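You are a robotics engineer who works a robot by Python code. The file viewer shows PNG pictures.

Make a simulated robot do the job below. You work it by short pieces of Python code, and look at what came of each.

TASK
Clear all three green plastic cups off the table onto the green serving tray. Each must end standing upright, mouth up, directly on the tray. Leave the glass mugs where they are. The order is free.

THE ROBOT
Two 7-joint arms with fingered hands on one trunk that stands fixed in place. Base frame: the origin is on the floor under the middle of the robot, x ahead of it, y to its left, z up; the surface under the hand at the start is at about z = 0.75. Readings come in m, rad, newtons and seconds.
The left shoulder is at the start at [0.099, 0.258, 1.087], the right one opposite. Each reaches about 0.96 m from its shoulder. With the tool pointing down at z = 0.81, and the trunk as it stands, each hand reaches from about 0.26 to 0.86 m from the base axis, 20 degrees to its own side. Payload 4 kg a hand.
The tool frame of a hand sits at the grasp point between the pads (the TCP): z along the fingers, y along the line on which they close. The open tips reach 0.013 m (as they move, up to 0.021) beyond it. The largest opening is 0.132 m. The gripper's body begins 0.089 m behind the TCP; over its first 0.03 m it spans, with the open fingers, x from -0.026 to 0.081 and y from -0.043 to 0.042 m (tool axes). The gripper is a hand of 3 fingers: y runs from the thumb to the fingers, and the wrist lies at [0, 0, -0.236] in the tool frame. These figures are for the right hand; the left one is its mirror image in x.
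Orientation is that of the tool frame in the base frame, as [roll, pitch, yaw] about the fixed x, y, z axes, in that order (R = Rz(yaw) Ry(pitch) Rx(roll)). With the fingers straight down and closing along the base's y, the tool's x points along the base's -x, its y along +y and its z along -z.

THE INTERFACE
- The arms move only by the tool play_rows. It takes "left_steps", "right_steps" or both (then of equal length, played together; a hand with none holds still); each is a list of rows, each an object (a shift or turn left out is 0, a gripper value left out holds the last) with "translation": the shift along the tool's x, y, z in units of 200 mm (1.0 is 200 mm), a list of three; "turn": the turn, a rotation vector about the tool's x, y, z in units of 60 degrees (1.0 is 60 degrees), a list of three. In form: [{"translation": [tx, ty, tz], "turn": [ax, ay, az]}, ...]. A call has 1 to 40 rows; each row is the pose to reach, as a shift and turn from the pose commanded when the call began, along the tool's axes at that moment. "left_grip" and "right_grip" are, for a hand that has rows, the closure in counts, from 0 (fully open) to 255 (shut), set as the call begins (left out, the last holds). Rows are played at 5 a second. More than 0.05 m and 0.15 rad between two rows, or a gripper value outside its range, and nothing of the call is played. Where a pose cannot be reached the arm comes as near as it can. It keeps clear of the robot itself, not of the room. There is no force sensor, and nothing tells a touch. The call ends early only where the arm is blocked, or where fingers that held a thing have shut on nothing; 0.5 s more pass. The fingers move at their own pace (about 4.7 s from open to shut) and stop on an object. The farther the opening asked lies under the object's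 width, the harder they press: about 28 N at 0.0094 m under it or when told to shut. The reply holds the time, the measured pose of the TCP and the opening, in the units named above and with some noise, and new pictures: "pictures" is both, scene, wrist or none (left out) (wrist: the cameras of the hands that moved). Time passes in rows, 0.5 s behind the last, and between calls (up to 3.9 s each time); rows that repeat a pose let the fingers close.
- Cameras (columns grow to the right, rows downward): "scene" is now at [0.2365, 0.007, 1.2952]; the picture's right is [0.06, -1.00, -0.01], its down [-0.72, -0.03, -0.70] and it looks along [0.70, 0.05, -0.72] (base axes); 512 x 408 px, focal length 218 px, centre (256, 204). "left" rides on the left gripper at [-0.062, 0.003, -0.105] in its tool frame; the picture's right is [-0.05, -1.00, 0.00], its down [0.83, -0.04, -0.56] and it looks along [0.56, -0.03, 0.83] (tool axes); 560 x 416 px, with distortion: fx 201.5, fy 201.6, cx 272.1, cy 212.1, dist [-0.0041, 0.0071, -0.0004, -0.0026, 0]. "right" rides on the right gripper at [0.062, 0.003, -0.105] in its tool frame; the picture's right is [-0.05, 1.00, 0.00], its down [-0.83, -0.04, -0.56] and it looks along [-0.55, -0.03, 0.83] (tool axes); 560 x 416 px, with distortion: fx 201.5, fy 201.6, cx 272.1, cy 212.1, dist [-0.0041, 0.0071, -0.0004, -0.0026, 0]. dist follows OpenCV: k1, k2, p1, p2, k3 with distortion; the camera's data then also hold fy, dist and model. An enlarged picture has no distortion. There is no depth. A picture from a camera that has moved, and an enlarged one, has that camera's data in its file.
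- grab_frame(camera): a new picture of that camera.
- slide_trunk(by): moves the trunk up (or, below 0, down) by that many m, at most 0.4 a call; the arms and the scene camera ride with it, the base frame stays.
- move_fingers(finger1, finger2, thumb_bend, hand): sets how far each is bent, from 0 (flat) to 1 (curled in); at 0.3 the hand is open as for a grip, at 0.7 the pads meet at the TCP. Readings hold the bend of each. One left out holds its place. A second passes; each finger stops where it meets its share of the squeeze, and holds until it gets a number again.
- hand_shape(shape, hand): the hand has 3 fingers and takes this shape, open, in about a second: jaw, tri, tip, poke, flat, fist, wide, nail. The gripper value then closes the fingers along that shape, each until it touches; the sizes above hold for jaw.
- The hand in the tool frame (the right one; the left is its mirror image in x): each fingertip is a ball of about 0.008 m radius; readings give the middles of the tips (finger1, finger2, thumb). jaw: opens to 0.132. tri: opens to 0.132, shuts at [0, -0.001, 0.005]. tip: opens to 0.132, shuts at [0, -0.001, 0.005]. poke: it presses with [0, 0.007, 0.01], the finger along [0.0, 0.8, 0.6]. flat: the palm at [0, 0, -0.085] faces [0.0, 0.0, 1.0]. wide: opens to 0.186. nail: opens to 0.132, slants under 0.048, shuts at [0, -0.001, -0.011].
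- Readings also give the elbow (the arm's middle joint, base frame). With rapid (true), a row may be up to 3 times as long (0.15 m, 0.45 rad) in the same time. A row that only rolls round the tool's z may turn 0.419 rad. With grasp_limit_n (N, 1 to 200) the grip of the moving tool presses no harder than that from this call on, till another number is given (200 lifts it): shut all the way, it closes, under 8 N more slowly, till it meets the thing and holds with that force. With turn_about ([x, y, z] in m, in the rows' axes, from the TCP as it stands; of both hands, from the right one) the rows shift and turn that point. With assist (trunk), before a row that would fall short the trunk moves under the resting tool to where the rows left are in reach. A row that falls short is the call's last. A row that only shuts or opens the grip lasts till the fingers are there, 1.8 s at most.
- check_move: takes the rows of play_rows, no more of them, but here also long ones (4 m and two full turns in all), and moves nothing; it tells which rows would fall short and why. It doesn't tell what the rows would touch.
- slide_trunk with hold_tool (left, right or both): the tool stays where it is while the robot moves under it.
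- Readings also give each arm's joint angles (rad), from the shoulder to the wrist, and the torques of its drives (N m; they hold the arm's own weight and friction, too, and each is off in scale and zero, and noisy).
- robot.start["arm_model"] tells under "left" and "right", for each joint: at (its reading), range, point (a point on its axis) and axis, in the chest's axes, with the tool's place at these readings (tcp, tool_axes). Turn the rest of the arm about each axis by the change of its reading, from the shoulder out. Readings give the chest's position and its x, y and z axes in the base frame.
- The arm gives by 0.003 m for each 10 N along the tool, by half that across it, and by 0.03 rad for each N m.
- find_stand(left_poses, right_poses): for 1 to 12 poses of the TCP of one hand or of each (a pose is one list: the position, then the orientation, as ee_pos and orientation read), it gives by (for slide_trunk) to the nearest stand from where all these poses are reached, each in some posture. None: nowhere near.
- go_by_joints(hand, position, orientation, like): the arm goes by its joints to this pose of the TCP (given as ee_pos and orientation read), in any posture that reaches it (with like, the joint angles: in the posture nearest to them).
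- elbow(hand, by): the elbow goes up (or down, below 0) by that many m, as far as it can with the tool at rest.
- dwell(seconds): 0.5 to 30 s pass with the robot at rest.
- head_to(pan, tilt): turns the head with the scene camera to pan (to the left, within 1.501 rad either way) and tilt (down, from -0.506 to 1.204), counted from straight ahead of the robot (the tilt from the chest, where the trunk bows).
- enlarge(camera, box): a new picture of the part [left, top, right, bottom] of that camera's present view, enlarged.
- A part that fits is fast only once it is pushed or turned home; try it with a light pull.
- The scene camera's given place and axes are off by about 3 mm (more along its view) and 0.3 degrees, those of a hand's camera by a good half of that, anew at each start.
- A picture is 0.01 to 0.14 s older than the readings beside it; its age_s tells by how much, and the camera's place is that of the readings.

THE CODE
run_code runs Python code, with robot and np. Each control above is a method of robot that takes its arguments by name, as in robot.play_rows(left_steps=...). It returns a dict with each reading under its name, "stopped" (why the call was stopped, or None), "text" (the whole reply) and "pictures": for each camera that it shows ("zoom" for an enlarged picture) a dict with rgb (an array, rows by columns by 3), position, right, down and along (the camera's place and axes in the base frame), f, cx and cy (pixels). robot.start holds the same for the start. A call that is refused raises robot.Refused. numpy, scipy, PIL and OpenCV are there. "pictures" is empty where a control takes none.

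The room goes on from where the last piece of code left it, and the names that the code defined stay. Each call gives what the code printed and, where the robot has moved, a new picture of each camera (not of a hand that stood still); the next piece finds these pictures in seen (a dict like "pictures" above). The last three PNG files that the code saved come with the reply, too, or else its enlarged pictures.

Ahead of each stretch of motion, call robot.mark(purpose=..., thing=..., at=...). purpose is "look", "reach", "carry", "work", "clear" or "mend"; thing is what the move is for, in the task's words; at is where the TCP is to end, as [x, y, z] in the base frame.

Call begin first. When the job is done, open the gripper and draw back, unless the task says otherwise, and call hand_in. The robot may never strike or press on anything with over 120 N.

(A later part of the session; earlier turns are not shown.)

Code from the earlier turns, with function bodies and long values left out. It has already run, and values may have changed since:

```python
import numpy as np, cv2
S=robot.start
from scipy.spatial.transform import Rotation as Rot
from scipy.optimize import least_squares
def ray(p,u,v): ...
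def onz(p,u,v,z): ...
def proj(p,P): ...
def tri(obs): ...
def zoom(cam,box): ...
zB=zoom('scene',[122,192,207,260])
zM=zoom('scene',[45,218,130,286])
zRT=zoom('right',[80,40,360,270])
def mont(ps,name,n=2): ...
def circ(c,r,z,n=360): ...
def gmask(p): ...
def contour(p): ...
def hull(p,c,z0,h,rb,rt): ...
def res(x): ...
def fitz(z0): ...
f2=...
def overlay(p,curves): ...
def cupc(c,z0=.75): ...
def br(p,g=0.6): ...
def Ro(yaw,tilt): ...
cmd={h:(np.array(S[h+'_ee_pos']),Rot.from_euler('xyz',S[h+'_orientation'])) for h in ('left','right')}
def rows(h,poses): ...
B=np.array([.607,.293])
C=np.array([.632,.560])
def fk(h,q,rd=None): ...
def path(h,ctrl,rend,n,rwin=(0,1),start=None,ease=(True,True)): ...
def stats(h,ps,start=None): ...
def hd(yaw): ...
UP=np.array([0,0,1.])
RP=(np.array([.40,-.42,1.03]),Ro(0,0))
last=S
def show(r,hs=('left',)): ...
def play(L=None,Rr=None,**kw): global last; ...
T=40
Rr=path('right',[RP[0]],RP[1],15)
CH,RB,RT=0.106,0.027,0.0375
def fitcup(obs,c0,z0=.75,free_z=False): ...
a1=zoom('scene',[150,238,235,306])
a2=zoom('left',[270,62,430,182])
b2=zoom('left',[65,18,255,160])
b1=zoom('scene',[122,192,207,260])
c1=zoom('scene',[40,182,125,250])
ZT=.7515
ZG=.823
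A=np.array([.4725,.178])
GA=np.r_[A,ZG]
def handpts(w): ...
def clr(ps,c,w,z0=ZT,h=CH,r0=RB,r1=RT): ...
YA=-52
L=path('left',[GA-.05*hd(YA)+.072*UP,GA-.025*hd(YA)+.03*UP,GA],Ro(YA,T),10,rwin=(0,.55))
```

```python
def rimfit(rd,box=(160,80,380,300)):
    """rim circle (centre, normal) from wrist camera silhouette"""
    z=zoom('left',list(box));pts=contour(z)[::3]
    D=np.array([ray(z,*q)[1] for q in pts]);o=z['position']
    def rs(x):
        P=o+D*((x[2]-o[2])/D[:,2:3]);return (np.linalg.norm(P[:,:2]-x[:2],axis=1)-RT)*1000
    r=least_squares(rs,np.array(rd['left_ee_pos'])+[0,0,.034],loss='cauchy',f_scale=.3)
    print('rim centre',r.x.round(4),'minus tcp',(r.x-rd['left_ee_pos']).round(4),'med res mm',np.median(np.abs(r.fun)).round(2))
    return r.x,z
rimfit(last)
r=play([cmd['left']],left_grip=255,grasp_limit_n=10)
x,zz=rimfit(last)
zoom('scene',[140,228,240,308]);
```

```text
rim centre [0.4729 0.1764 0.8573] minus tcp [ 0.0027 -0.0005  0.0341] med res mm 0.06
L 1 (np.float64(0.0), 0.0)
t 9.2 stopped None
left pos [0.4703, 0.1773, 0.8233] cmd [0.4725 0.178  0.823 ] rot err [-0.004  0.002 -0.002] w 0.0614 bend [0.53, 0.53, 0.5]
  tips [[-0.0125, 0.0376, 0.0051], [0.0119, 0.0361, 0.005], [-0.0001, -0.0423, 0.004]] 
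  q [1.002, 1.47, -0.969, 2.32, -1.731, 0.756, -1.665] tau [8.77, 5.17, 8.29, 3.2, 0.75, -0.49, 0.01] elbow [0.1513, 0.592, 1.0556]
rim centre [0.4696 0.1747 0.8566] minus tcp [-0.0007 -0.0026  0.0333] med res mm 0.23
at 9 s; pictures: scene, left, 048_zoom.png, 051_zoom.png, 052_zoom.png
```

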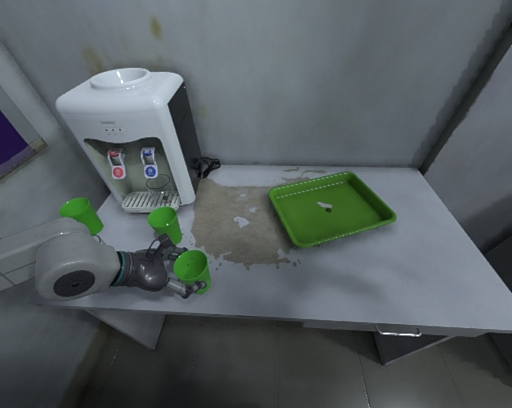

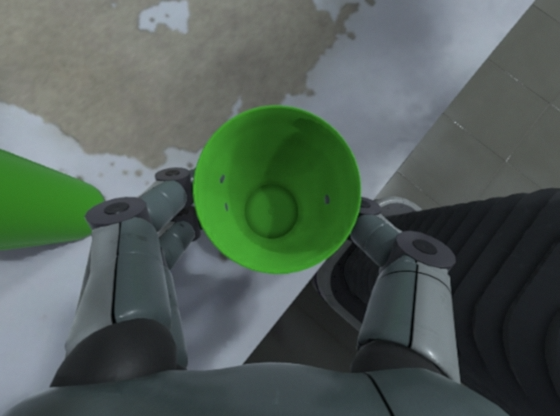

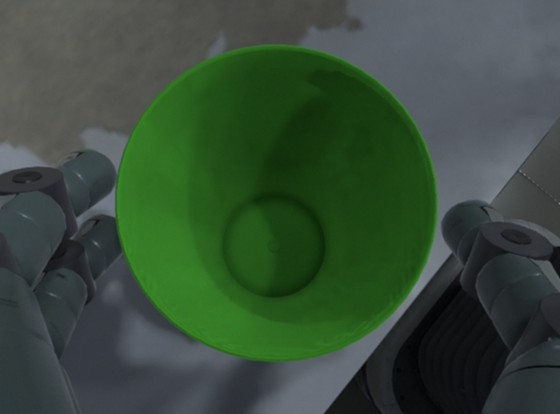

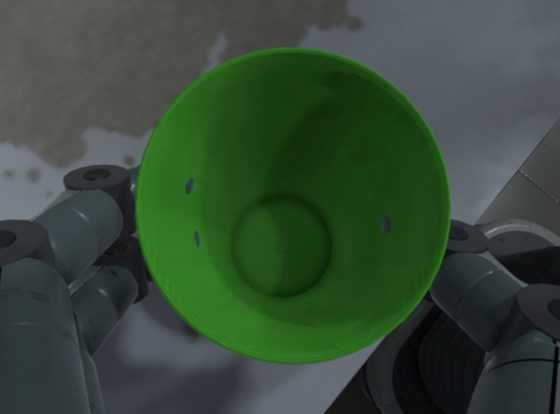

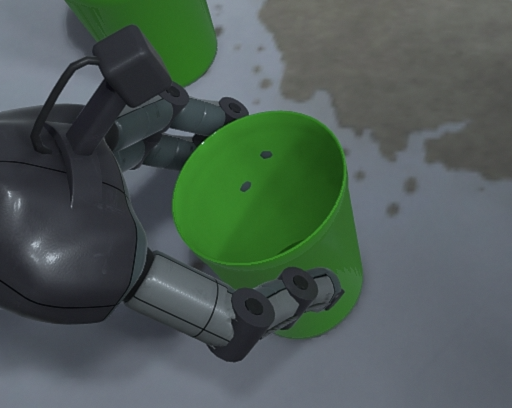

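```python
P1=np.array([.747,-.268]);ZP=ZG+.003
Q=np.r_[P1,ZP]
L=path('left',[GA+.085*UP+[.01,0,0],Q+.10*UP+[-.1,.16,0],Q+.095*UP,Q+.025*UP],Ro(-40,T),24)
print(np.array([p for p,_ in L]).round(3))
robot.mark(purpose='carry',thing='first green plastic cup to the green serving tray',at=Q.tolist())
r=play(L)
x,zz=rimfit(last)
t1=zoom('scene',[250,145,420,280])
```

```text
[[ 0.473  0.178  0.826]
 [ 0.474  0.177  0.833]
 [ 0.477  0.175  0.845]
 [ 0.482  0.169  0.861]
 [ 0.491  0.157  0.877]
 [ 0.503  0.139  0.891]
 [ 0.518  0.115  0.902]
 [ 0.534  0.088  0.91 ]
 [ 0.552  0.057  0.915]
 [ 0.571  0.025  0.918]
 [ 0.59  -0.009  0.92 ]
 [ 0.61  -0.043  0.921]
 [ 0.63  -0.077  0.923]
 [ 0.65  -0.111  0.924]
 [ 0.669 -0.143  0.924]
 [ 0.688 -0.174  0.924]
 [ 0.706 -0.202  0.923]
 [ 0.721 -0.226  0.917]
 [ 0.733 -0.246  0.906]
 [ 0.742 -0.259  0.89 ]
 [ 0.745 -0.265  0.874]
 [ 0.747 -0.268  0.861]
 [ 0.747 -0.268  0.854]
 [ 0.747 -0.268  0.851]]
L 24 (np.float64(0.04), 0.014)
t 14.8 stopped None
left pos [0.7453, -0.2683, 0.8526] cmd [ 0.747 -0.268  0.851] rot err [ 0.  0. -0.] w 0.0609 bend [0.53, 0.53, 0.5]
  tips [[-0.0121, 0.0356, 0.0046], [0.0119, 0.0361, 0.005], [-0.0001, -0.0423, 0.004]] 
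  q [1.595, -0.267, -1.148, 0.684, -2.238, 0.986, -1.361] tau [22.28, -2.9, 6.37, 7.24, 0.58, -0.43, 0.03] elbow [0.413, 0.1433, 1.0213]
rim centre [ 0.7375 -0.274   0.9009] minus tcp [-0.0078 -0.0057  0.0483] med res mm 7.25
at 15 s; pictures: scene, left, 056_zoom.png, 057_zoom.png
```

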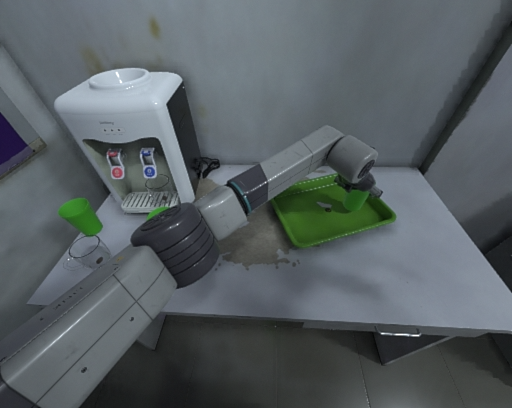

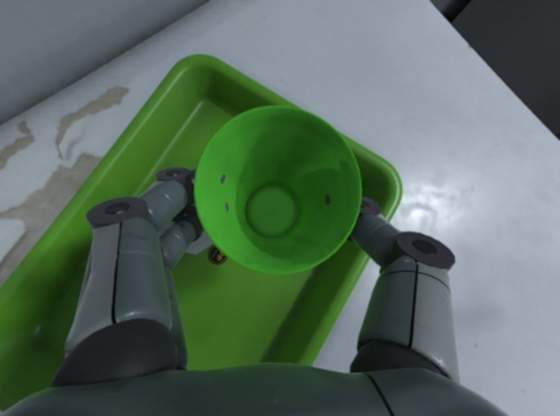

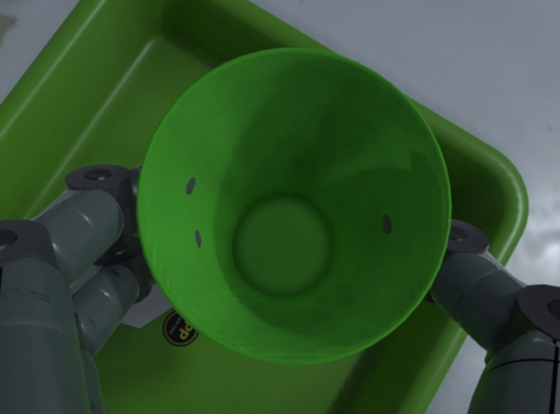

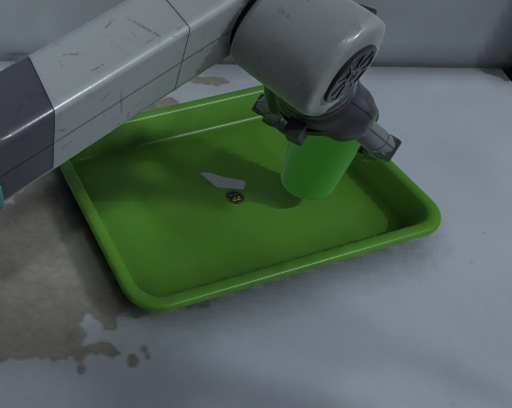

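```python
print(tri([(zz,182,327),(zRT,278.5,650-414)]),tri([(zz,182,327),(t1,235,197.5)]))
for z in (.752,.755): print(onz(zz,182,327,z),onz(zRT,278.5,650-414,z),onz(t1,235,197.5,z))
pw=seen['left']
FL=np.array([[.599,-.089,.754],[.792,-.021,.754],[.891,-.292,.754],[.70,-.35,.754]])
P2=np.array([.762,-.108]);P3=np.array([.668,-.135])
cs=[FL]+[circ(P,RB,.754) for P in (P1,P2,P3)]
mont([overlay(pw,cs),overlay(zRT,cs),overlay(t1,cs)],'m1.png')
```

```text
(array([ 0.74402385, -0.20062607,  0.7500551 ]), [0.00029211648608901147, 0.0002921164860892803]) (array([ 0.74394839, -0.20134788,  0.75284617]), [0.0002583137565807369, 0.0002583137565808842])
[ 0.74414967 -0.20092606  0.752     ] [ 0.74299231 -0.20019335  0.752     ] [ 0.74453939 -0.20184894  0.752     ]
[ 0.7439626  -0.20164271  0.755     ] [ 0.74180875 -0.19931428  0.755     ] [ 0.74173771 -0.20072477  0.755     ]
m1.png 416 560 [(416, 560, 3), (414, 560, 3), (408, 512, 3)]
at 15 s; pictures: m1.png
```

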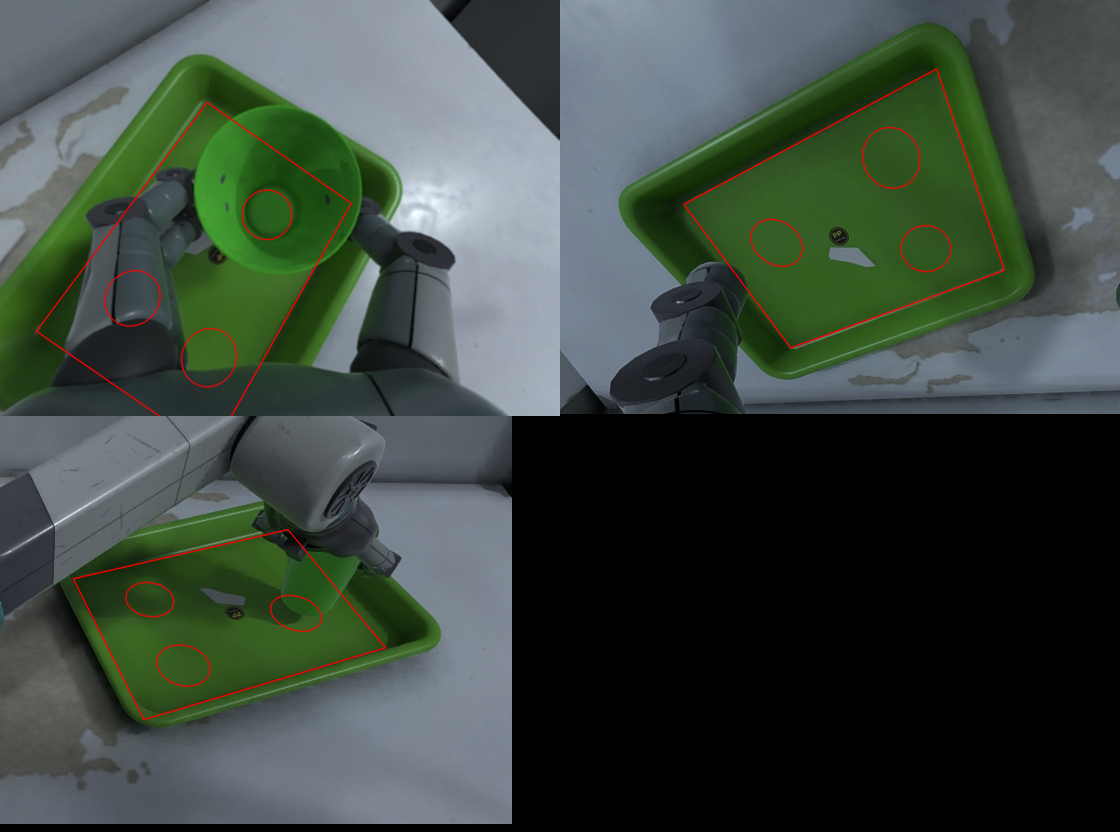

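```python
ZP=.823
Q=np.r_[P1,ZP]
robot.mark(purpose='carry',thing='first green plastic cup to the green serving tray',at=Q.tolist())
r=play(path('left',[Q],Ro(-40,T),5))
zoom('left',[160,80,380,300]);zoom('scene',[305,165,390,233]);
```

```text
L 5 (np.float64(0.009), 0.0)
t 16.1 stopped None
left pos [0.7448, -0.2684, 0.8259] cmd [ 0.747 -0.268  0.823] rot err [-0.001 -0.003 -0.   ] w 0.0609 bend [0.53, 0.53, 0.5]
  tips [[-0.0121, 0.0356, 0.0046], [0.0119, 0.0361, 0.005], [-0.0001, -0.0423, 0.004]] 
  q [1.56, -0.272, -1.168, 0.665, -2.248, 0.941, -1.365] tau [19.52, -3.2, 5.23, 5.52, 0.58, 0.08, -0.02] elbow [0.4079, 0.1392, 1.0117]
at 16 s; pictures: scene, left, 061_zoom.png, 062_zoom.png
```

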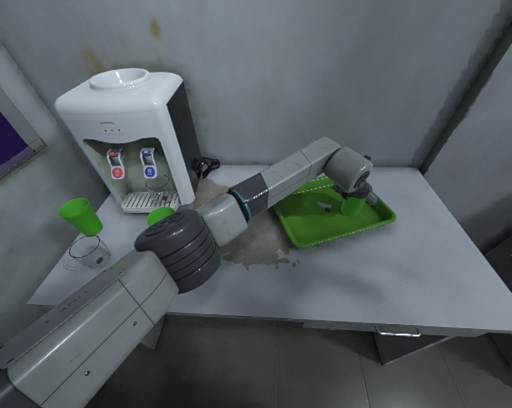

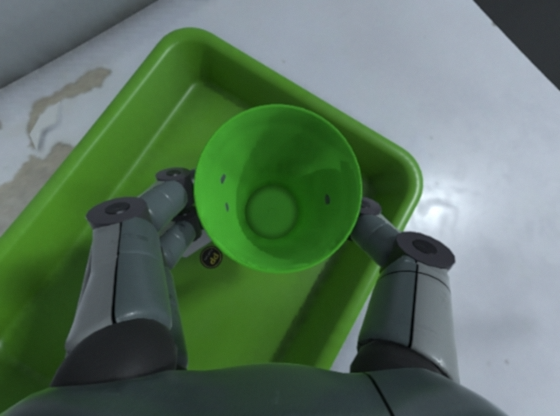

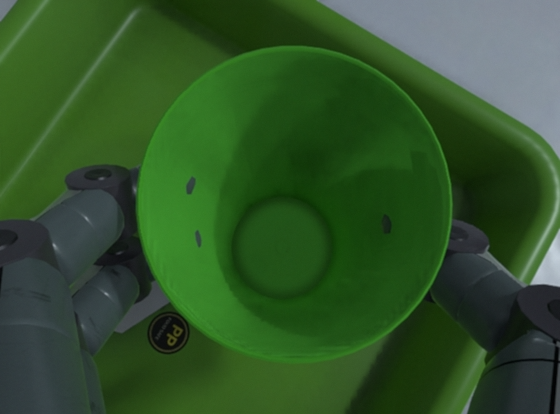

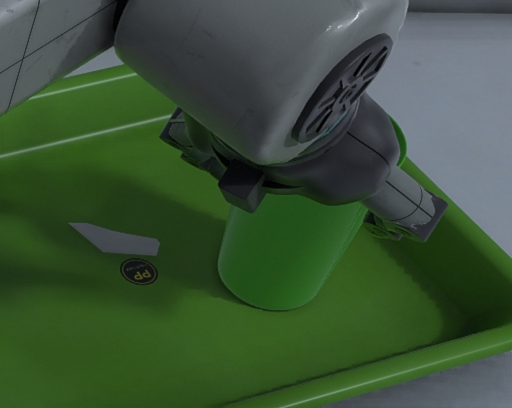

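```python
print('mug2 base',onz(zB,259,34,.78),'handle',onz(zB,175,60,.81),onz(zB,175,60,.83))
GB=np.r_[B,ZG];YB=-12
robot.mark(purpose='clear',thing='first green plastic cup',at=Q.tolist())
r=play([cmd['left']],left_grip=50)
assert r['left_gripper_width']>.098
preB=GB-.055*hd(YB)+.08*UP
L=path('left',[Q-.075*hd(-40)+.10*UP,[.58,0.0,.94],preB+[-.025,0,.03],preB],Ro(YB,T),24,rwin=(.15,.95))
print(clr(L,P1,.105,z0=.754).min(),clr(L,B,.105).min())
assert min(clr(L,P1,.105,z0=.754).min(),clr(L,B,.105).min())>.01
robot.mark(purpose='reach',thing='second green plastic cup',at=GB.tolist())
r=play(L)
```

```text
mug2 base [0.75332033 0.35677527 0.78      ] handle [0.70191267 0.37426821 0.81      ] [0.68272831 0.35912937 0.83      ]
L 1 (np.float64(0.0), 0.0)
t 17.9 stopped None
left pos [0.7449, -0.2688, 0.8238] cmd [ 0.747 -0.268  0.823] rot err [-0.002  0.    -0.002] w 0.1053 bend [0.38, 0.38, 0.38]
  tips [[-0.0125, 0.061, 0.0048], [0.0119, 0.0612, 0.0053], [-0.0003, -0.0616, 0.0037]] 
  q [1.56, -0.272, -1.168, 0.663, -2.248, 0.941, -1.365] tau [22.56, -3.51, 6.38, 7.27, 0.66, -0.46, -0.01] elbow [0.4079, 0.1392, 1.0117]
0.015 0.05
L 24 (np.float64(0.044), 0.04)
t 23.8 stopped None
left pos [0.5513, 0.3031, 0.9034] cmd [0.5532 0.3044 0.903 ] rot err [-0.002  0.002  0.002] w 0.1053 bend [0.38, 0.38, 0.38]
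  tips [[-0.0125, 0.061, 0.0048], [0.0119, 0.0612, 0.0053], [-0.0003, -0.0616, 0.0037]] 
  q [1.248, 1.566, -0.906, 2.264, -1.894, 1.019, -0.988] tau [8.99, 4.26, 9.19, -0.07, 0.39, -0.3, 0.02] elbow [0.1349, 0.5968, 1.0866]
at 24 s; pictures: scene, left
```

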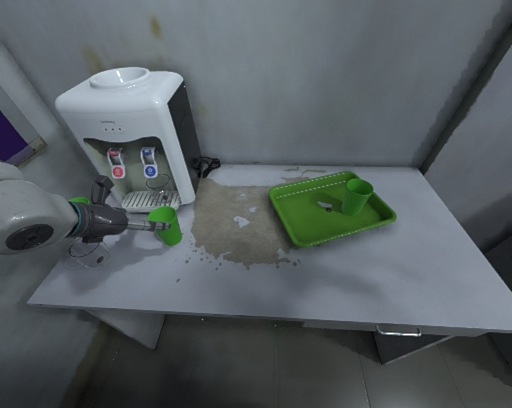

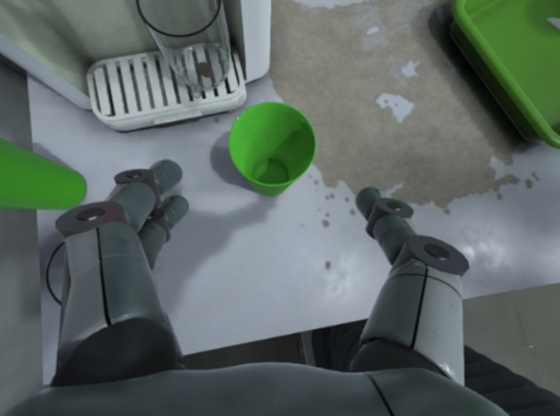

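```python
b3=zoom('left',[190,88,355,211])
cb,e=fitcup([(b3,contour(b3)[::4])],B,z0=ZT);print(cb,e)
assert np.linalg.norm(cb-B)<.006 and e<2
GB=np.r_[cb+[.0015,.001],ZG]
robot.mark(purpose='reach',thing='second green plastic cup',at=GB.tolist())
r=play(path('left',[GB],Ro(YB,T),8))
x,zz=rimfit(last)
assert np.linalg.norm(x[:2]-r['left_ee_pos'][:2])<.006
r=play([cmd['left']],left_grip=255,grasp_limit_n=10)
x,zz=rimfit(last)
```

```text
[0.6084 0.2936] 1.91
L 8 (np.float64(0.019), 0.0)
t 25.7 stopped None
left pos [0.6074, 0.2948, 0.8225] cmd [0.6099 0.2946 0.823 ] rot err [-0.002  0.002  0.002] w 0.1053 bend [0.38, 0.38, 0.38]
  tips [[-0.0125, 0.061, 0.0048], [0.0119, 0.0612, 0.0053], [-0.0003, -0.0616, 0.0037]] 
  q [1.152, 1.353, -0.977, 2.084, -2.108, 0.956, -0.97] tau [11.55, 4.77, 9.6, 2.63, 0.4, -0.42, 0.03] elbow [0.1852, 0.586, 1.035]
rim centre [0.6062 0.2932 0.8587] minus tcp [-0.0012 -0.0016  0.0362] med res mm 0.05
L 1 (np.float64(0.0), 0.0)
t 28.3 stopped None
left pos [0.6073, 0.2946, 0.8227] cmd [0.6099 0.2946 0.823 ] rot err [-0.002  0.002  0.002] w 0.0603 bend [0.54, 0.54, 0.5]
  tips [[-0.0119, 0.0352, 0.0045], [0.0124, 0.035, 0.0044], [0.0, -0.0414, 0.0043]] 
  q [1.154, 1.353, -0.977, 2.084, -2.11, 0.956, -0.97] tau [11.81, 4.7, 9.7, 2.4, 0.45, -0.39, 0.0] elbow [0.1855, 0.5846, 1.0397]
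rim centre [0.6058 0.2915 0.8583] minus tcp [-0.0015 -0.0031  0.0356] med res mm 0.2
at 28 s; pictures: scene, left, 069_zoom.png, 072_zoom.png, 075_zoom.png
```

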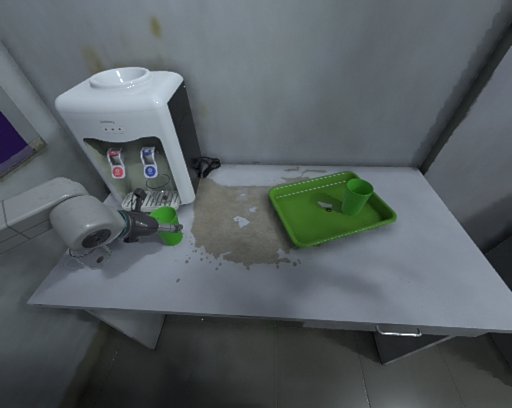

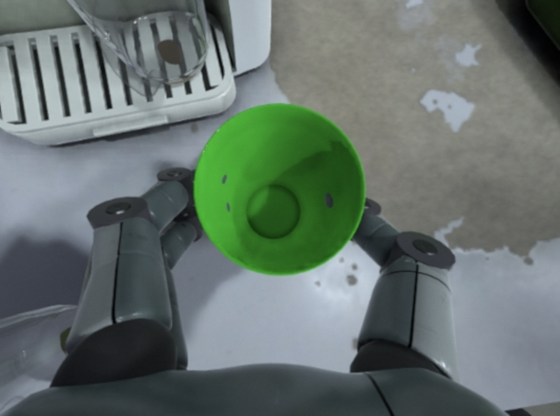

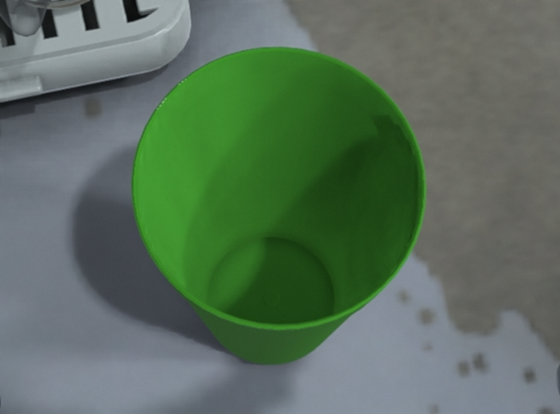

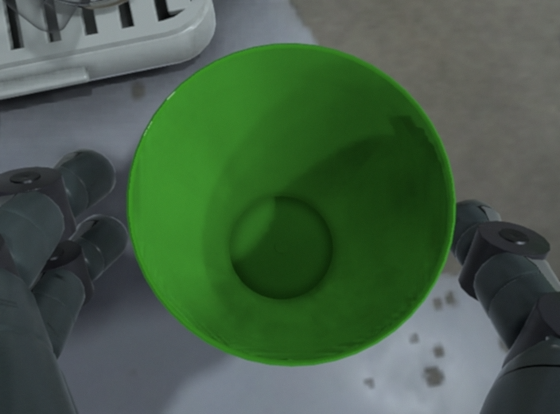

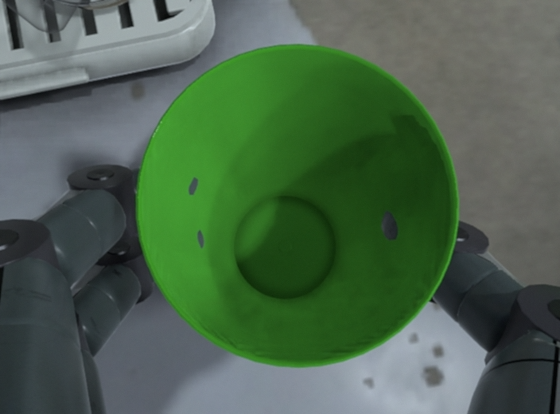

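```python
Q=np.r_[P2+[.003,.001],ZP];Y2=-30
L=path('left',[GB+.085*UP,[.655,.10,.925],Q+.10*UP,Q+.022*UP],Ro(Y2,T),22,rwin=(.1,.85))
print(np.array([p for p,_ in L]).round(3),clr(L,P1,.105,z0=.754).min())
robot.mark(purpose='carry',thing='second green plastic cup to the green serving tray',at=Q.tolist())
r=play(L)
zoom('left',[160,80,380,300]);zoom('scene',[250,145,420,280]);
```

```text
[[ 0.61   0.295  0.826]
 [ 0.61   0.294  0.834]
 [ 0.61   0.292  0.847]
 [ 0.612  0.287  0.864]
 [ 0.614  0.276  0.883]
 [ 0.619  0.255  0.9  ]
 [ 0.625  0.228  0.911]
 [ 0.633  0.196  0.917]
 [ 0.642  0.162  0.919]
 [ 0.653  0.127  0.921]
 [ 0.666  0.092  0.923]
 [ 0.68   0.057  0.924]
 [ 0.696  0.023  0.924]
 [ 0.712 -0.008  0.924]
 [ 0.728 -0.037  0.921]
 [ 0.742 -0.063  0.914]
 [ 0.753 -0.084  0.901]
 [ 0.76  -0.098  0.885]
 [ 0.764 -0.104  0.869]
 [ 0.765 -0.106  0.856]
 [ 0.765 -0.107  0.848]
 [ 0.765 -0.107  0.845]] 0.062
L 22 (np.float64(0.038), 0.03)
t 33.9 stopped None
left pos [0.7635, -0.1082, 0.845] cmd [ 0.765 -0.107  0.845] rot err [-0.001  0.004  0.002] w 0.0597 bend [0.54, 0.54, 0.5]
  tips [[-0.0119, 0.0352, 0.0045], [0.0113, 0.0343, 0.0051], [0.0, -0.0414, 0.0043]] 
  q [1.518, 0.159, -1.155, 1.176, -2.288, 1.115, -1.15] tau [23.42, -1.95, 9.19, 6.26, 0.57, -0.43, -0.05] elbow [0.4253, 0.2844, 0.9941]
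at 34 s; pictures: scene, left, 079_zoom.png, 080_zoom.png
```

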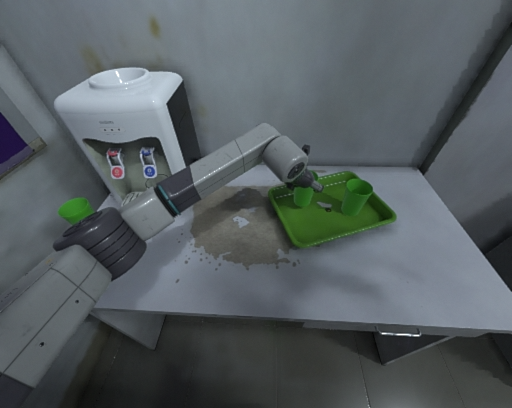

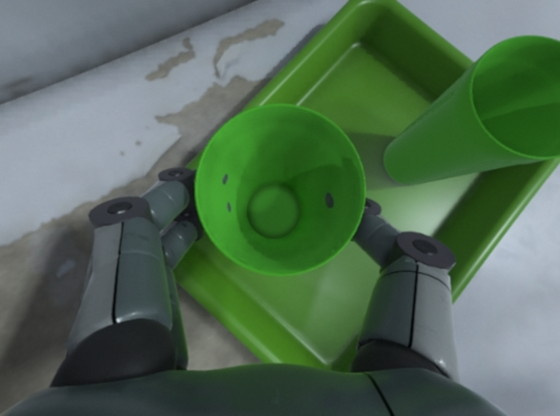

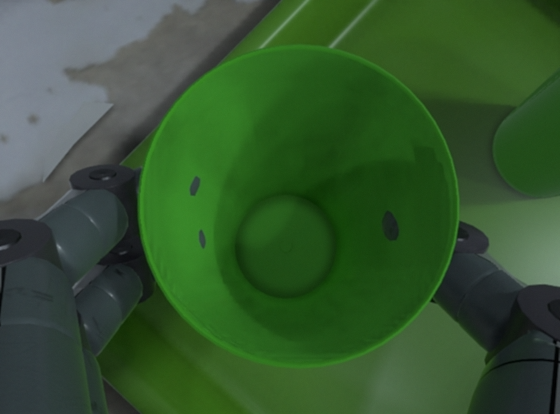

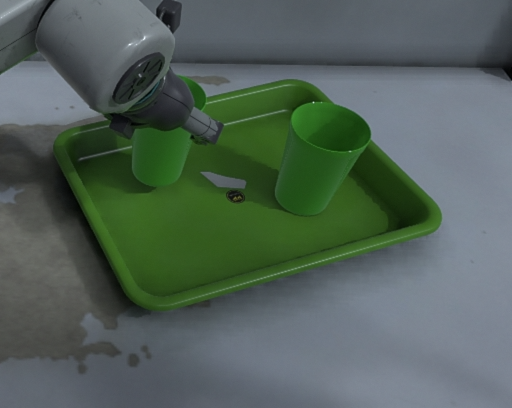

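```python
tau0=np.array(last['left_joint torques'])
robot.mark(purpose='carry',thing='second green plastic cup to the green serving tray',at=Q.tolist())
r=play(path('left',[Q],Ro(Y2,T),4))
dt=np.array(r['left_joint torques'])-tau0;print('dtau',dt.round(2))
assert dt[5]>.2 and dt[0]<-1
robot.mark(purpose='clear',thing='second green plastic cup',at=Q.tolist())
r=play([cmd['left']],left_grip=50)
assert r['left_gripper_width']>.098
GC=np.r_[C,ZG];YC=8;MUG=np.array([.527,.475])
preC=GC-.05*hd(YC)+.085*UP
L=path('left',[Q-.075*hd(Y2)+.105*UP,[.575,.17,.96],preC+[-.025,-.02,.05],preC],Ro(YC,T),30,rwin=(.12,.95))
cl=[clr(L,P2,.105,z0=.754).min(),clr(L,C,.105).min(),clr(L,MUG,.105,h=.08,r0=.04,r1=.04).min()];print(cl)
assert min(cl)>.01
robot.mark(purpose='reach',thing='third green plastic cup',at=GC.tolist())
r=play(L)
```

```text
L 4 (np.float64(0.008), 0.0)
t 34.9 stopped None
left pos [0.7639, -0.108, 0.825] cmd [ 0.765 -0.107  0.823] rot err [-0.001  0.004  0.002] w 0.0597 bend [0.54, 0.54, 0.5]
  tips [[-0.0119, 0.0352, 0.0045], [0.0113, 0.0343, 0.0051], [0.0, -0.0414, 0.0043]] 
  q [1.494, 0.157, -1.169, 1.162, -2.302, 1.08, -1.15] tau [22.26, -2.15, 8.45, 6.49, 0.48, -0.43, 0.03] elbow [0.423, 0.2816, 0.981]
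dtau [-1.16 -0.2  -0.74  0.23 -0.09  0.    0.08]
Traceback (most recent call last):
  File "code18", line 6, in <module>
    assert dt[5]>.2 and dt[0]<-1
           ^^^^^^^^^^^^^^^^^^^^^
AssertionError
at 35 s; pictures: scene, left
```

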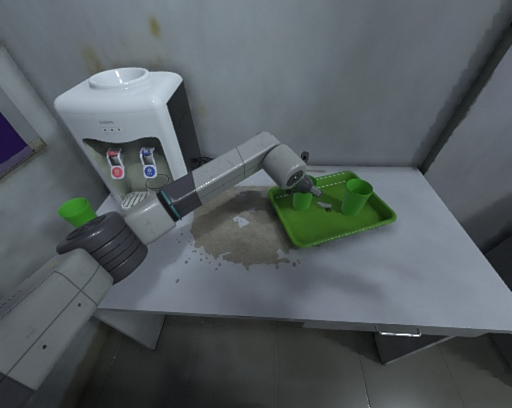

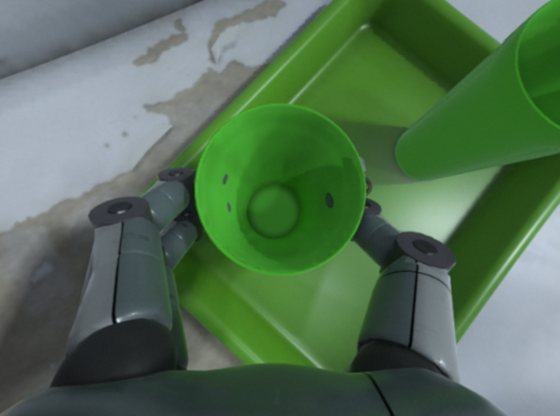

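```python
tau0=np.array(last['left_joint torques'])
Q=Q-.002*UP
robot.mark(purpose='carry',thing='second green plastic cup to the green serving tray',at=Q.tolist())
r=play([(Q,Ro(Y2,T))])
dt=np.array(r['left_joint torques'])-tau0;print('dtau',dt.round(2))
assert dt[5]>.15 or dt[0]<-.8
robot.mark(purpose='clear',thing='second green plastic cup',at=Q.tolist())
r=play([cmd['left']],left_grip=50)
assert r['left_gripper_width']>.098
GC=np.r_[C,ZG];YC=8;MUG=np.array([.527,.475])
preC=GC-.05*hd(YC)+.085*UP
L=path('left',[Q-.075*hd(Y2)+.105*UP,[.575,.17,.96],preC+[-.025,-.02,.05],preC],Ro(YC,T),30,rwin=(.12,.95))
cl=[clr(L,P2,.105,z0=.754).min(),clr(L,C,.105).min(),clr(L,MUG,.105,h=.08,r0=.04,r1=.04).min()];print(cl)
assert min(cl)>.01
robot.mark(purpose='reach',thing='third green plastic cup',at=GC.tolist())
r=play(L)
```

```text
L 1 (np.float64(0.002), 0.0)
t 35.2 stopped None
left pos [0.7638, -0.1084, 0.8245] cmd [ 0.765 -0.107  0.821] rot err [-0.002  0.002  0.003] w 0.0597 bend [0.54, 0.54, 0.5]
  tips [[-0.0119, 0.0352, 0.0045], [0.0113, 0.0343, 0.0051], [0.0, -0.0414, 0.0043]] 
  q [1.492, 0.155, -1.169, 1.162, -2.304, 1.079, -1.148] tau [20.27, -1.79, 7.35, 5.55, 0.51, -0.1, 0.05] elbow [0.422, 0.2831, 0.983]
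dtau [-1.99  0.36 -1.1  -0.94  0.03  0.33  0.02]
L 1 (np.float64(0.0), 0.0)
t 36.9 stopped None
left pos [0.7642, -0.1078, 0.8219] cmd [ 0.765 -0.107  0.821] rot err [-0.005  0.003  0.001] w 0.1061 bend [0.38, 0.38, 0.38]
  tips [[-0.0119, 0.0602, 0.0059], [0.0115, 0.0597, 0.0056], [-0.0006, -0.0617, 0.0038]] 
  q [1.491, 0.157, -1.171, 1.161, -2.304, 1.077, -1.148] tau [23.07, -2.03, 8.85, 6.24, 0.53, -0.42, -0.01] elbow [0.4217, 0.2801, 0.9804]
[np.float64(0.014), np.float64(0.05), np.float64(0.069)]
L 30 (np.float64(0.041), 0.042)
t 43.7 stopped None
left pos [0.5801, 0.5537, 0.9073] cmd [0.5825 0.553  0.908 ] rot err [-0.003  0.     0.005] w 0.1062 bend [0.38, 0.38, 0.38]
  tips [[-0.0119, 0.0602, 0.0059], [0.0115, 0.0597, 0.0056], [-0.0006, -0.0617, 0.0038]] 
  q [1.25, 1.82, -1.037, 1.869, -1.651, 0.806, -1.265] tau [7.16, 6.21, 10.49, -1.2, 0.54, -0.38, 0.03] elbow [0.061, 0.5947, 1.1316]
at 44 s; pictures: scene, left
```

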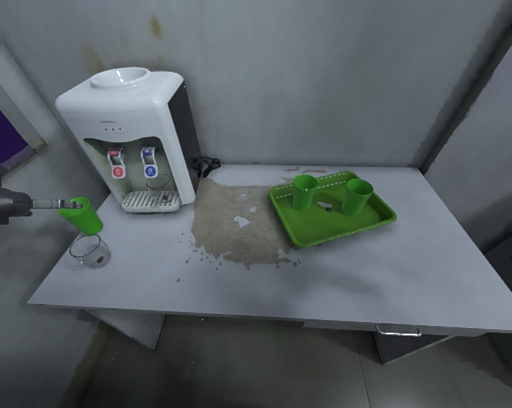

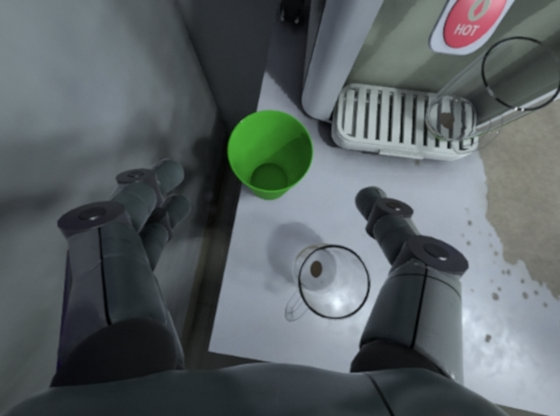

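```python
pw=seen['left']
c3=zoom('left',[190,93,355,216])
o=[(c3,contour(c3)[::4])]
cc,e=fitcup(o,C,z0=ZT,free_z=True);print(cc,e,fitcup(o,C,z0=ZT))
print('mug rim',tri([(pw,334,281),(zM,752-512,573-408)]))
assert np.linalg.norm(cc[:2]-C)<.008 and e<2
C=cc[:2];GC=np.r_[C+[.002,.001],ZG]
L=path('left',[GC],Ro(YC,T),8)
cl=[clr(L,C,.105).min(),clr(L,MUG,.105,h=.08,r0=.04,r1=.04).min()];print(cl);assert min(cl)>.01
robot.mark(purpose='reach',thing='third green plastic cup',at=GC.tolist())
r=play(L)
x,zz=rimfit(last)
assert np.linalg.norm(x[:2]-r['left_ee_pos'][:2])<.006
r=play([cmd['left']],left_grip=255,grasp_limit_n=10)
x,zz=rimfit(last)
t2=zoom('scene',[250,145,420,280])
```

```text
[0.6333 0.5636 0.7534] 0.56 (array([0.6343, 0.5637]), 1.31)
mug rim (array([0.52672371, 0.47748977, 0.82053815]), [0.0010145286728505006, 0.0010145286728505368])
[np.float64(0.014), np.float64(0.05)]
L 8 (np.float64(0.019), 0.0)
t 45.7 stopped None
left pos [0.6332, 0.5642, 0.824] cmd [0.6353 0.5646 0.823 ] rot err [-0.002  0.     0.004] w 0.1062 bend [0.38, 0.38, 0.38]
  tips [[-0.0119, 0.0602, 0.0059], [0.0115, 0.0597, 0.0056], [-0.0006, -0.0617, 0.0038]] 
  q [1.161, 1.614, -1.073, 1.674, -1.77, 0.702, -1.258] tau [9.86, 7.56, 10.75, -0.05, 0.54, -0.37, 0.02] elbow [0.1167, 0.5988, 1.0923]
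rim centre [0.6347 0.5629 0.8574] minus tcp [ 0.0015 -0.0013  0.0334] med res mm 0.07
L 1 (np.float64(0.0), 0.0)
t 48.4 stopped None
left pos [0.6332, 0.5641, 0.8243] cmd [0.6353 0.5646 0.823 ] rot err [-0.004 -0.001  0.003] w 0.0607 bend [0.53, 0.53, 0.5]
  tips [[-0.0115, 0.0372, 0.0052], [0.0121, 0.0356, 0.0052], [0.0008, -0.0415, 0.0041]] 
  q [1.161, 1.616, -1.073, 1.674, -1.772, 0.702, -1.257] tau [10.02, 7.6, 10.64, 0.04, 0.64, -0.48, 0.0] elbow [0.1167, 0.5988, 1.0923]
rim centre [0.6343 0.5626 0.857 ] minus tcp [ 0.0011 -0.0015  0.0327] med res mm 0.21
at 48 s; pictures: scene, left, 095_zoom.png, 098_zoom.png, 099_zoom.png
```

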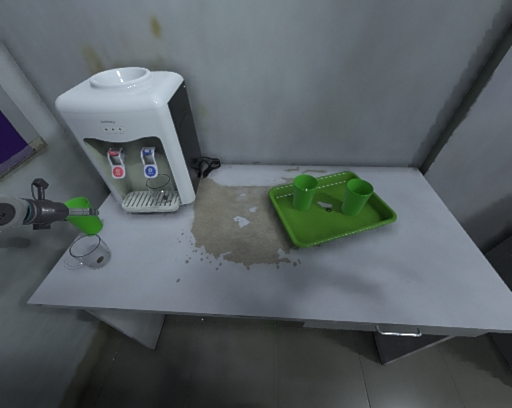

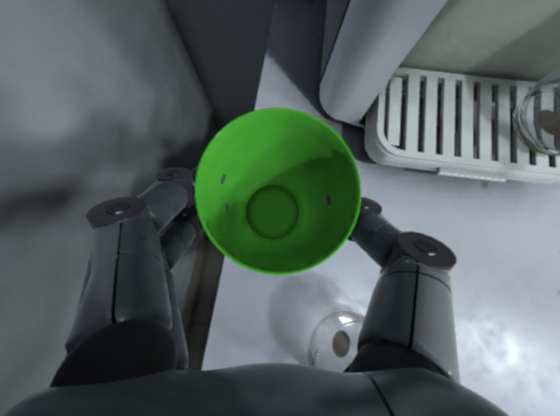

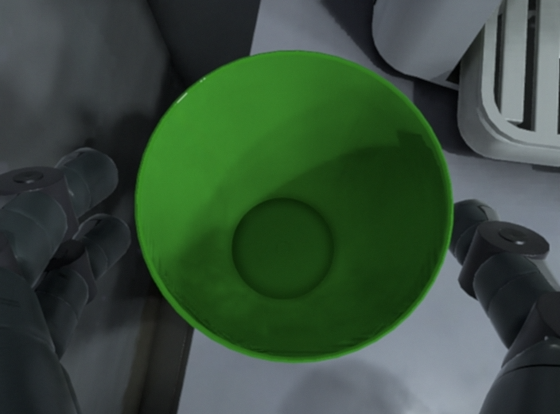

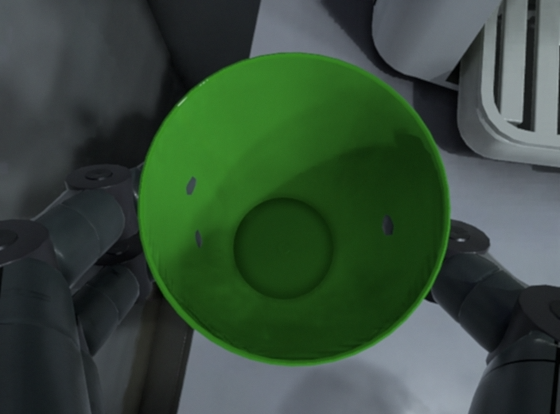

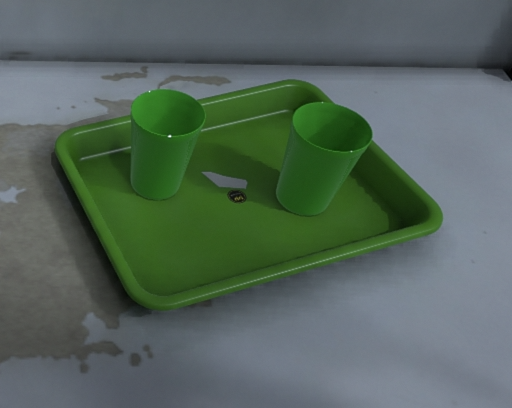

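```python
c1p=onz(t2,332,126,.86)[:2];c2p=onz(t2,168,113,.86)[:2];print(c1p,c2p)
P3=np.array([.668,-.14]);Y3=-18
Q=np.r_[P3+[.001,.001],ZP]
L=path('left',[GC+.135*UP,[.60,.32,.96],[.625,.03,.93],Q+.10*UP,Q+.022*UP],Ro(Y3,T),34,rwin=(.15,.85))
PP=np.array([p for p,_ in L]);print(PP.round(3))
cl=[clr(L,c1p,.105,z0=.754).min(),clr(L,c2p,.105,z0=.754).min(),clr(L,MUG,.07,h=.08,r0=.04,r1=.04).min(),np.linalg.norm(PP[:,:2]-c2p,axis=1).min()-2*RT];print(cl)
assert min(cl)>.015
robot.mark(purpose='carry',thing='third green plastic cup to the green serving tray',at=Q.tolist())
r=play(L)
zoom('left',[160,80,380,300]);zoom('scene',[250,145,420,280]);
```

```text
[ 0.74383518 -0.27109314] [ 0.75772142 -0.11100092]
[[ 0.635  0.565  0.825]
 [ 0.635  0.565  0.83 ]
 [ 0.635  0.564  0.839]
 [ 0.635  0.563  0.852]
 [ 0.635  0.561  0.867]
 [ 0.634  0.556  0.886]
 [ 0.633  0.547  0.906]
 [ 0.631  0.533  0.926]
 [ 0.628  0.511  0.943]
 [ 0.624  0.483  0.954]
 [ 0.619  0.452  0.959]
 [ 0.614  0.418  0.959]
 [ 0.611  0.382  0.959]
 [ 0.609  0.345  0.957]
 [ 0.607  0.307  0.956]
 [ 0.608  0.269  0.953]
 [ 0.609  0.23   0.95 ]
 [ 0.611  0.191  0.947]
 [ 0.615  0.152  0.943]
 [ 0.618  0.115  0.939]
 [ 0.623  0.078  0.936]
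 [ 0.628  0.043  0.933]
 [ 0.633  0.009  0.93 ]
 [ 0.64  -0.023  0.928]
 [ 0.646 -0.052  0.927]
 [ 0.653 -0.079  0.924]
 [ 0.659 -0.102  0.916]
 [ 0.664 -0.119  0.903]
 [ 0.667 -0.13   0.888]
 [ 0.668 -0.136  0.873]
 [ 0.669 -0.138  0.861]
 [ 0.669 -0.139  0.852]
 [ 0.669 -0.139  0.847]
 [ 0.669 -0.139  0.845]]
[np.float64(0.071), np.float64(0.018), np.float64(0.052), np.float64(0.017921727015068237)]
L 34 (np.float64(0.039), 0.03)
t 56.1 stopped None
left pos [0.6686, -0.1395, 0.8456] cmd [ 0.669 -0.139  0.845] rot err [-0.004  0.001  0.001] w 0.0608 bend [0.53, 0.53, 0.5]
  tips [[-0.0115, 0.0372, 0.0052], [0.0121, 0.0356, 0.0052], [0.0008, -0.0415, 0.0041]] 
  q [1.534, 0.129, -1.262, 1.466, -2.473, 1.367, -0.639] tau [20.73, -2.24, 9.92, 5.33, 0.3, -0.28, -0.01] elbow [0.4258, 0.275, 0.9932]
at 56 s; pictures: scene, left, 103_zoom.png, 104_zoom.png
```

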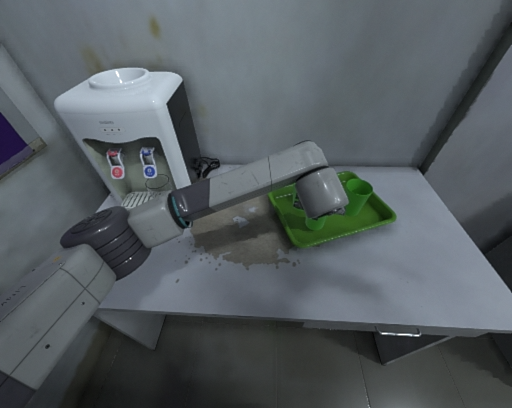

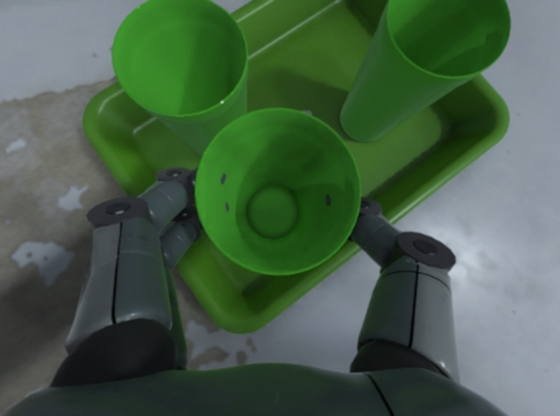

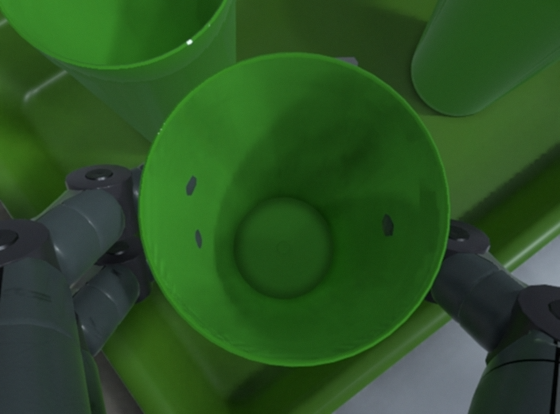

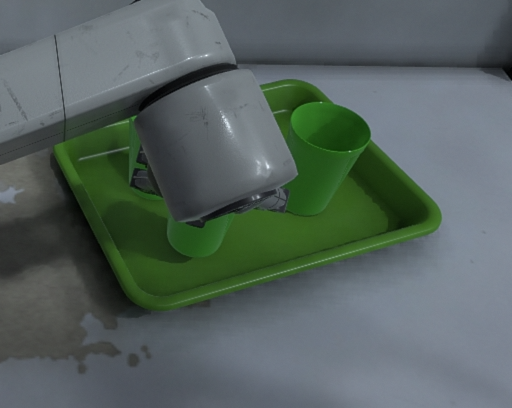

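```python
tau0=np.array(last['left_joint torques'])
robot.mark(purpose='carry',thing='third green plastic cup to the green serving tray',at=Q.tolist())
r=play(path('left',[Q],Ro(Y3,T),4))
dt=np.array(r['left_joint torques'])-tau0;print('dtau',dt.round(2))
assert dt[5]>.1 or dt[0]<-1.5
E=np.array([.55,-.03,.98])
robot.mark(purpose='clear',thing='third green plastic cup',at=E.tolist())
r=play([cmd['left']],left_grip=50)
assert r['left_gripper_width']>.098
L=path('left',[Q-.08*hd(Y3)+.105*UP,E],Ro(Y3,T),12)
cl=[clr(L,P3,.105,z0=.754).min(),clr(L,c2p,.105,z0=.754).min()];print(cl);assert min(cl)>.01
r=play(L)
f1=zoom('scene',[250,145,420,280]);f3=zoom('scene',[40,170,210,305])
```

```text
L 4 (np.float64(0.008), 0.0)
t 57.2 stopped None
left pos [0.6671, -0.1388, 0.827] cmd [ 0.669 -0.139  0.823] rot err [-0.003 -0.003  0.001] w 0.0607 bend [0.53, 0.53, 0.5]
  tips [[-0.0115, 0.0372, 0.0052], [0.0121, 0.0356, 0.0052], [0.0008, -0.0415, 0.0041]] 
  q [1.511, 0.131, -1.285, 1.459, -2.498, 1.337, -0.625] tau [17.46, -1.94, 7.59, 3.4, 0.52, 0.1, -0.02] elbow [0.4237, 0.2729, 0.9875]
dtau [-3.27  0.3  -2.33 -1.93  0.22  0.38 -0.01]
L 1 (np.float64(0.0), 0.0)
t 59.0 stopped None
left pos [0.6678, -0.1389, 0.8226] cmd [ 0.669 -0.139  0.823] rot err [-0.004  0.002  0.002] w 0.1047 bend [0.38, 0.38, 0.38]
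  tips [[-0.0119, 0.0611, 0.0061], [0.0119, 0.0609, 0.0053], [-0.0003, -0.0623, 0.0033]] 
  q [1.508, 0.131, -1.286, 1.461, -2.498, 1.337, -0.623] tau [20.68, -2.7, 9.63, 5.08, 0.24, -0.25, 0.0] elbow [0.4233, 0.2736, 0.9875]
[np.float64(0.015), np.float64(0.022)]
L 12 (np.float64(0.03), 0.0)
t 61.9 stopped None
left pos [0.5503, -0.0308, 0.9808] cmd [ 0.55 -0.03  0.98] rot err [-0.002  0.002  0.002] w 0.1053 bend [0.38, 0.38, 0.38]
  tips [[-0.0119, 0.0611, 0.0061], [0.0119, 0.0609, 0.0053], [0.0002, -0.0623, 0.0039]] 
  q [1.634, 0.414, -1.066, 2.025, -2.236, 1.73, -0.534] tau [18.06, -1.39, 8.92, 0.6, 0.11, -0.11, 0.04] elbow [0.4165, 0.369, 1.0334]
at 62 s; pictures: scene, left, 112_zoom.png, 113_zoom.png
```

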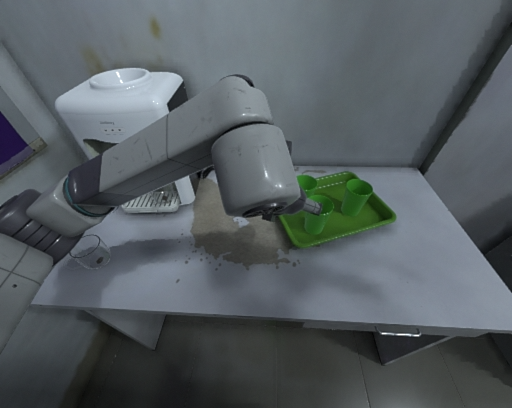

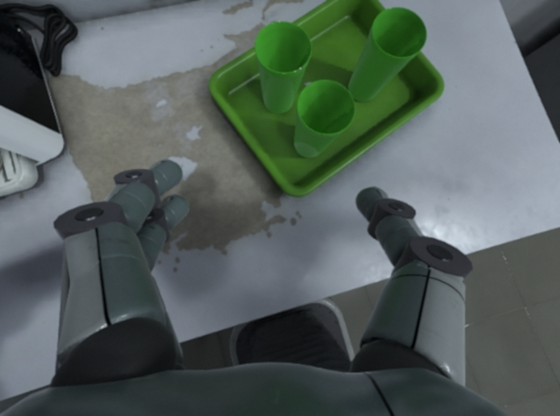

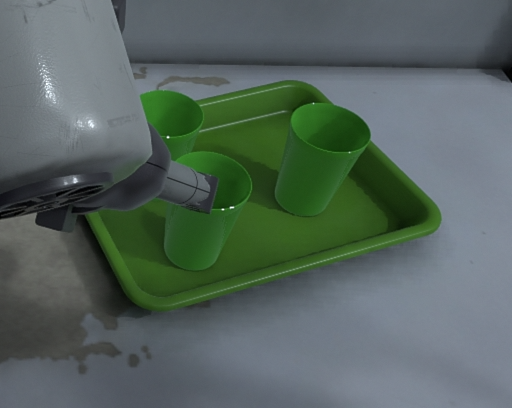

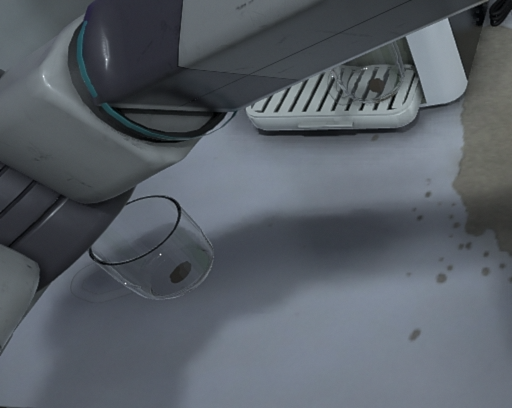

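```python
g=zoom('left',[195,0,460,197])
cs=[]
for c in ([.7445,-.271],[.7615,-.110],[.668,-.1405]): cs+=[circ(c,RB,.754),circ(c,RT,.860)]
mont([g,overlay(g,cs)],'m1.png')
```

```text
m1.png 414 560 [(414, 560, 3), (414, 560, 3)]
at 62 s; pictures: m1.png
```

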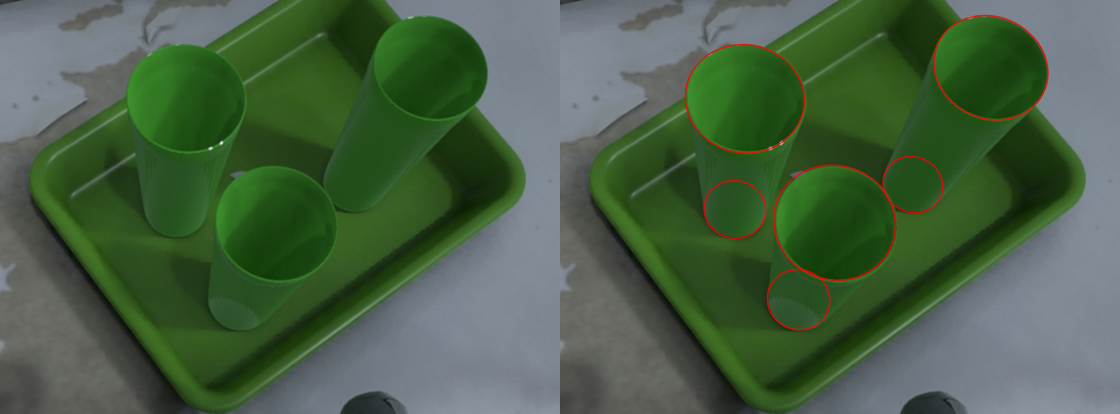

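Request:
hand_in()

```text
Handed in.
```

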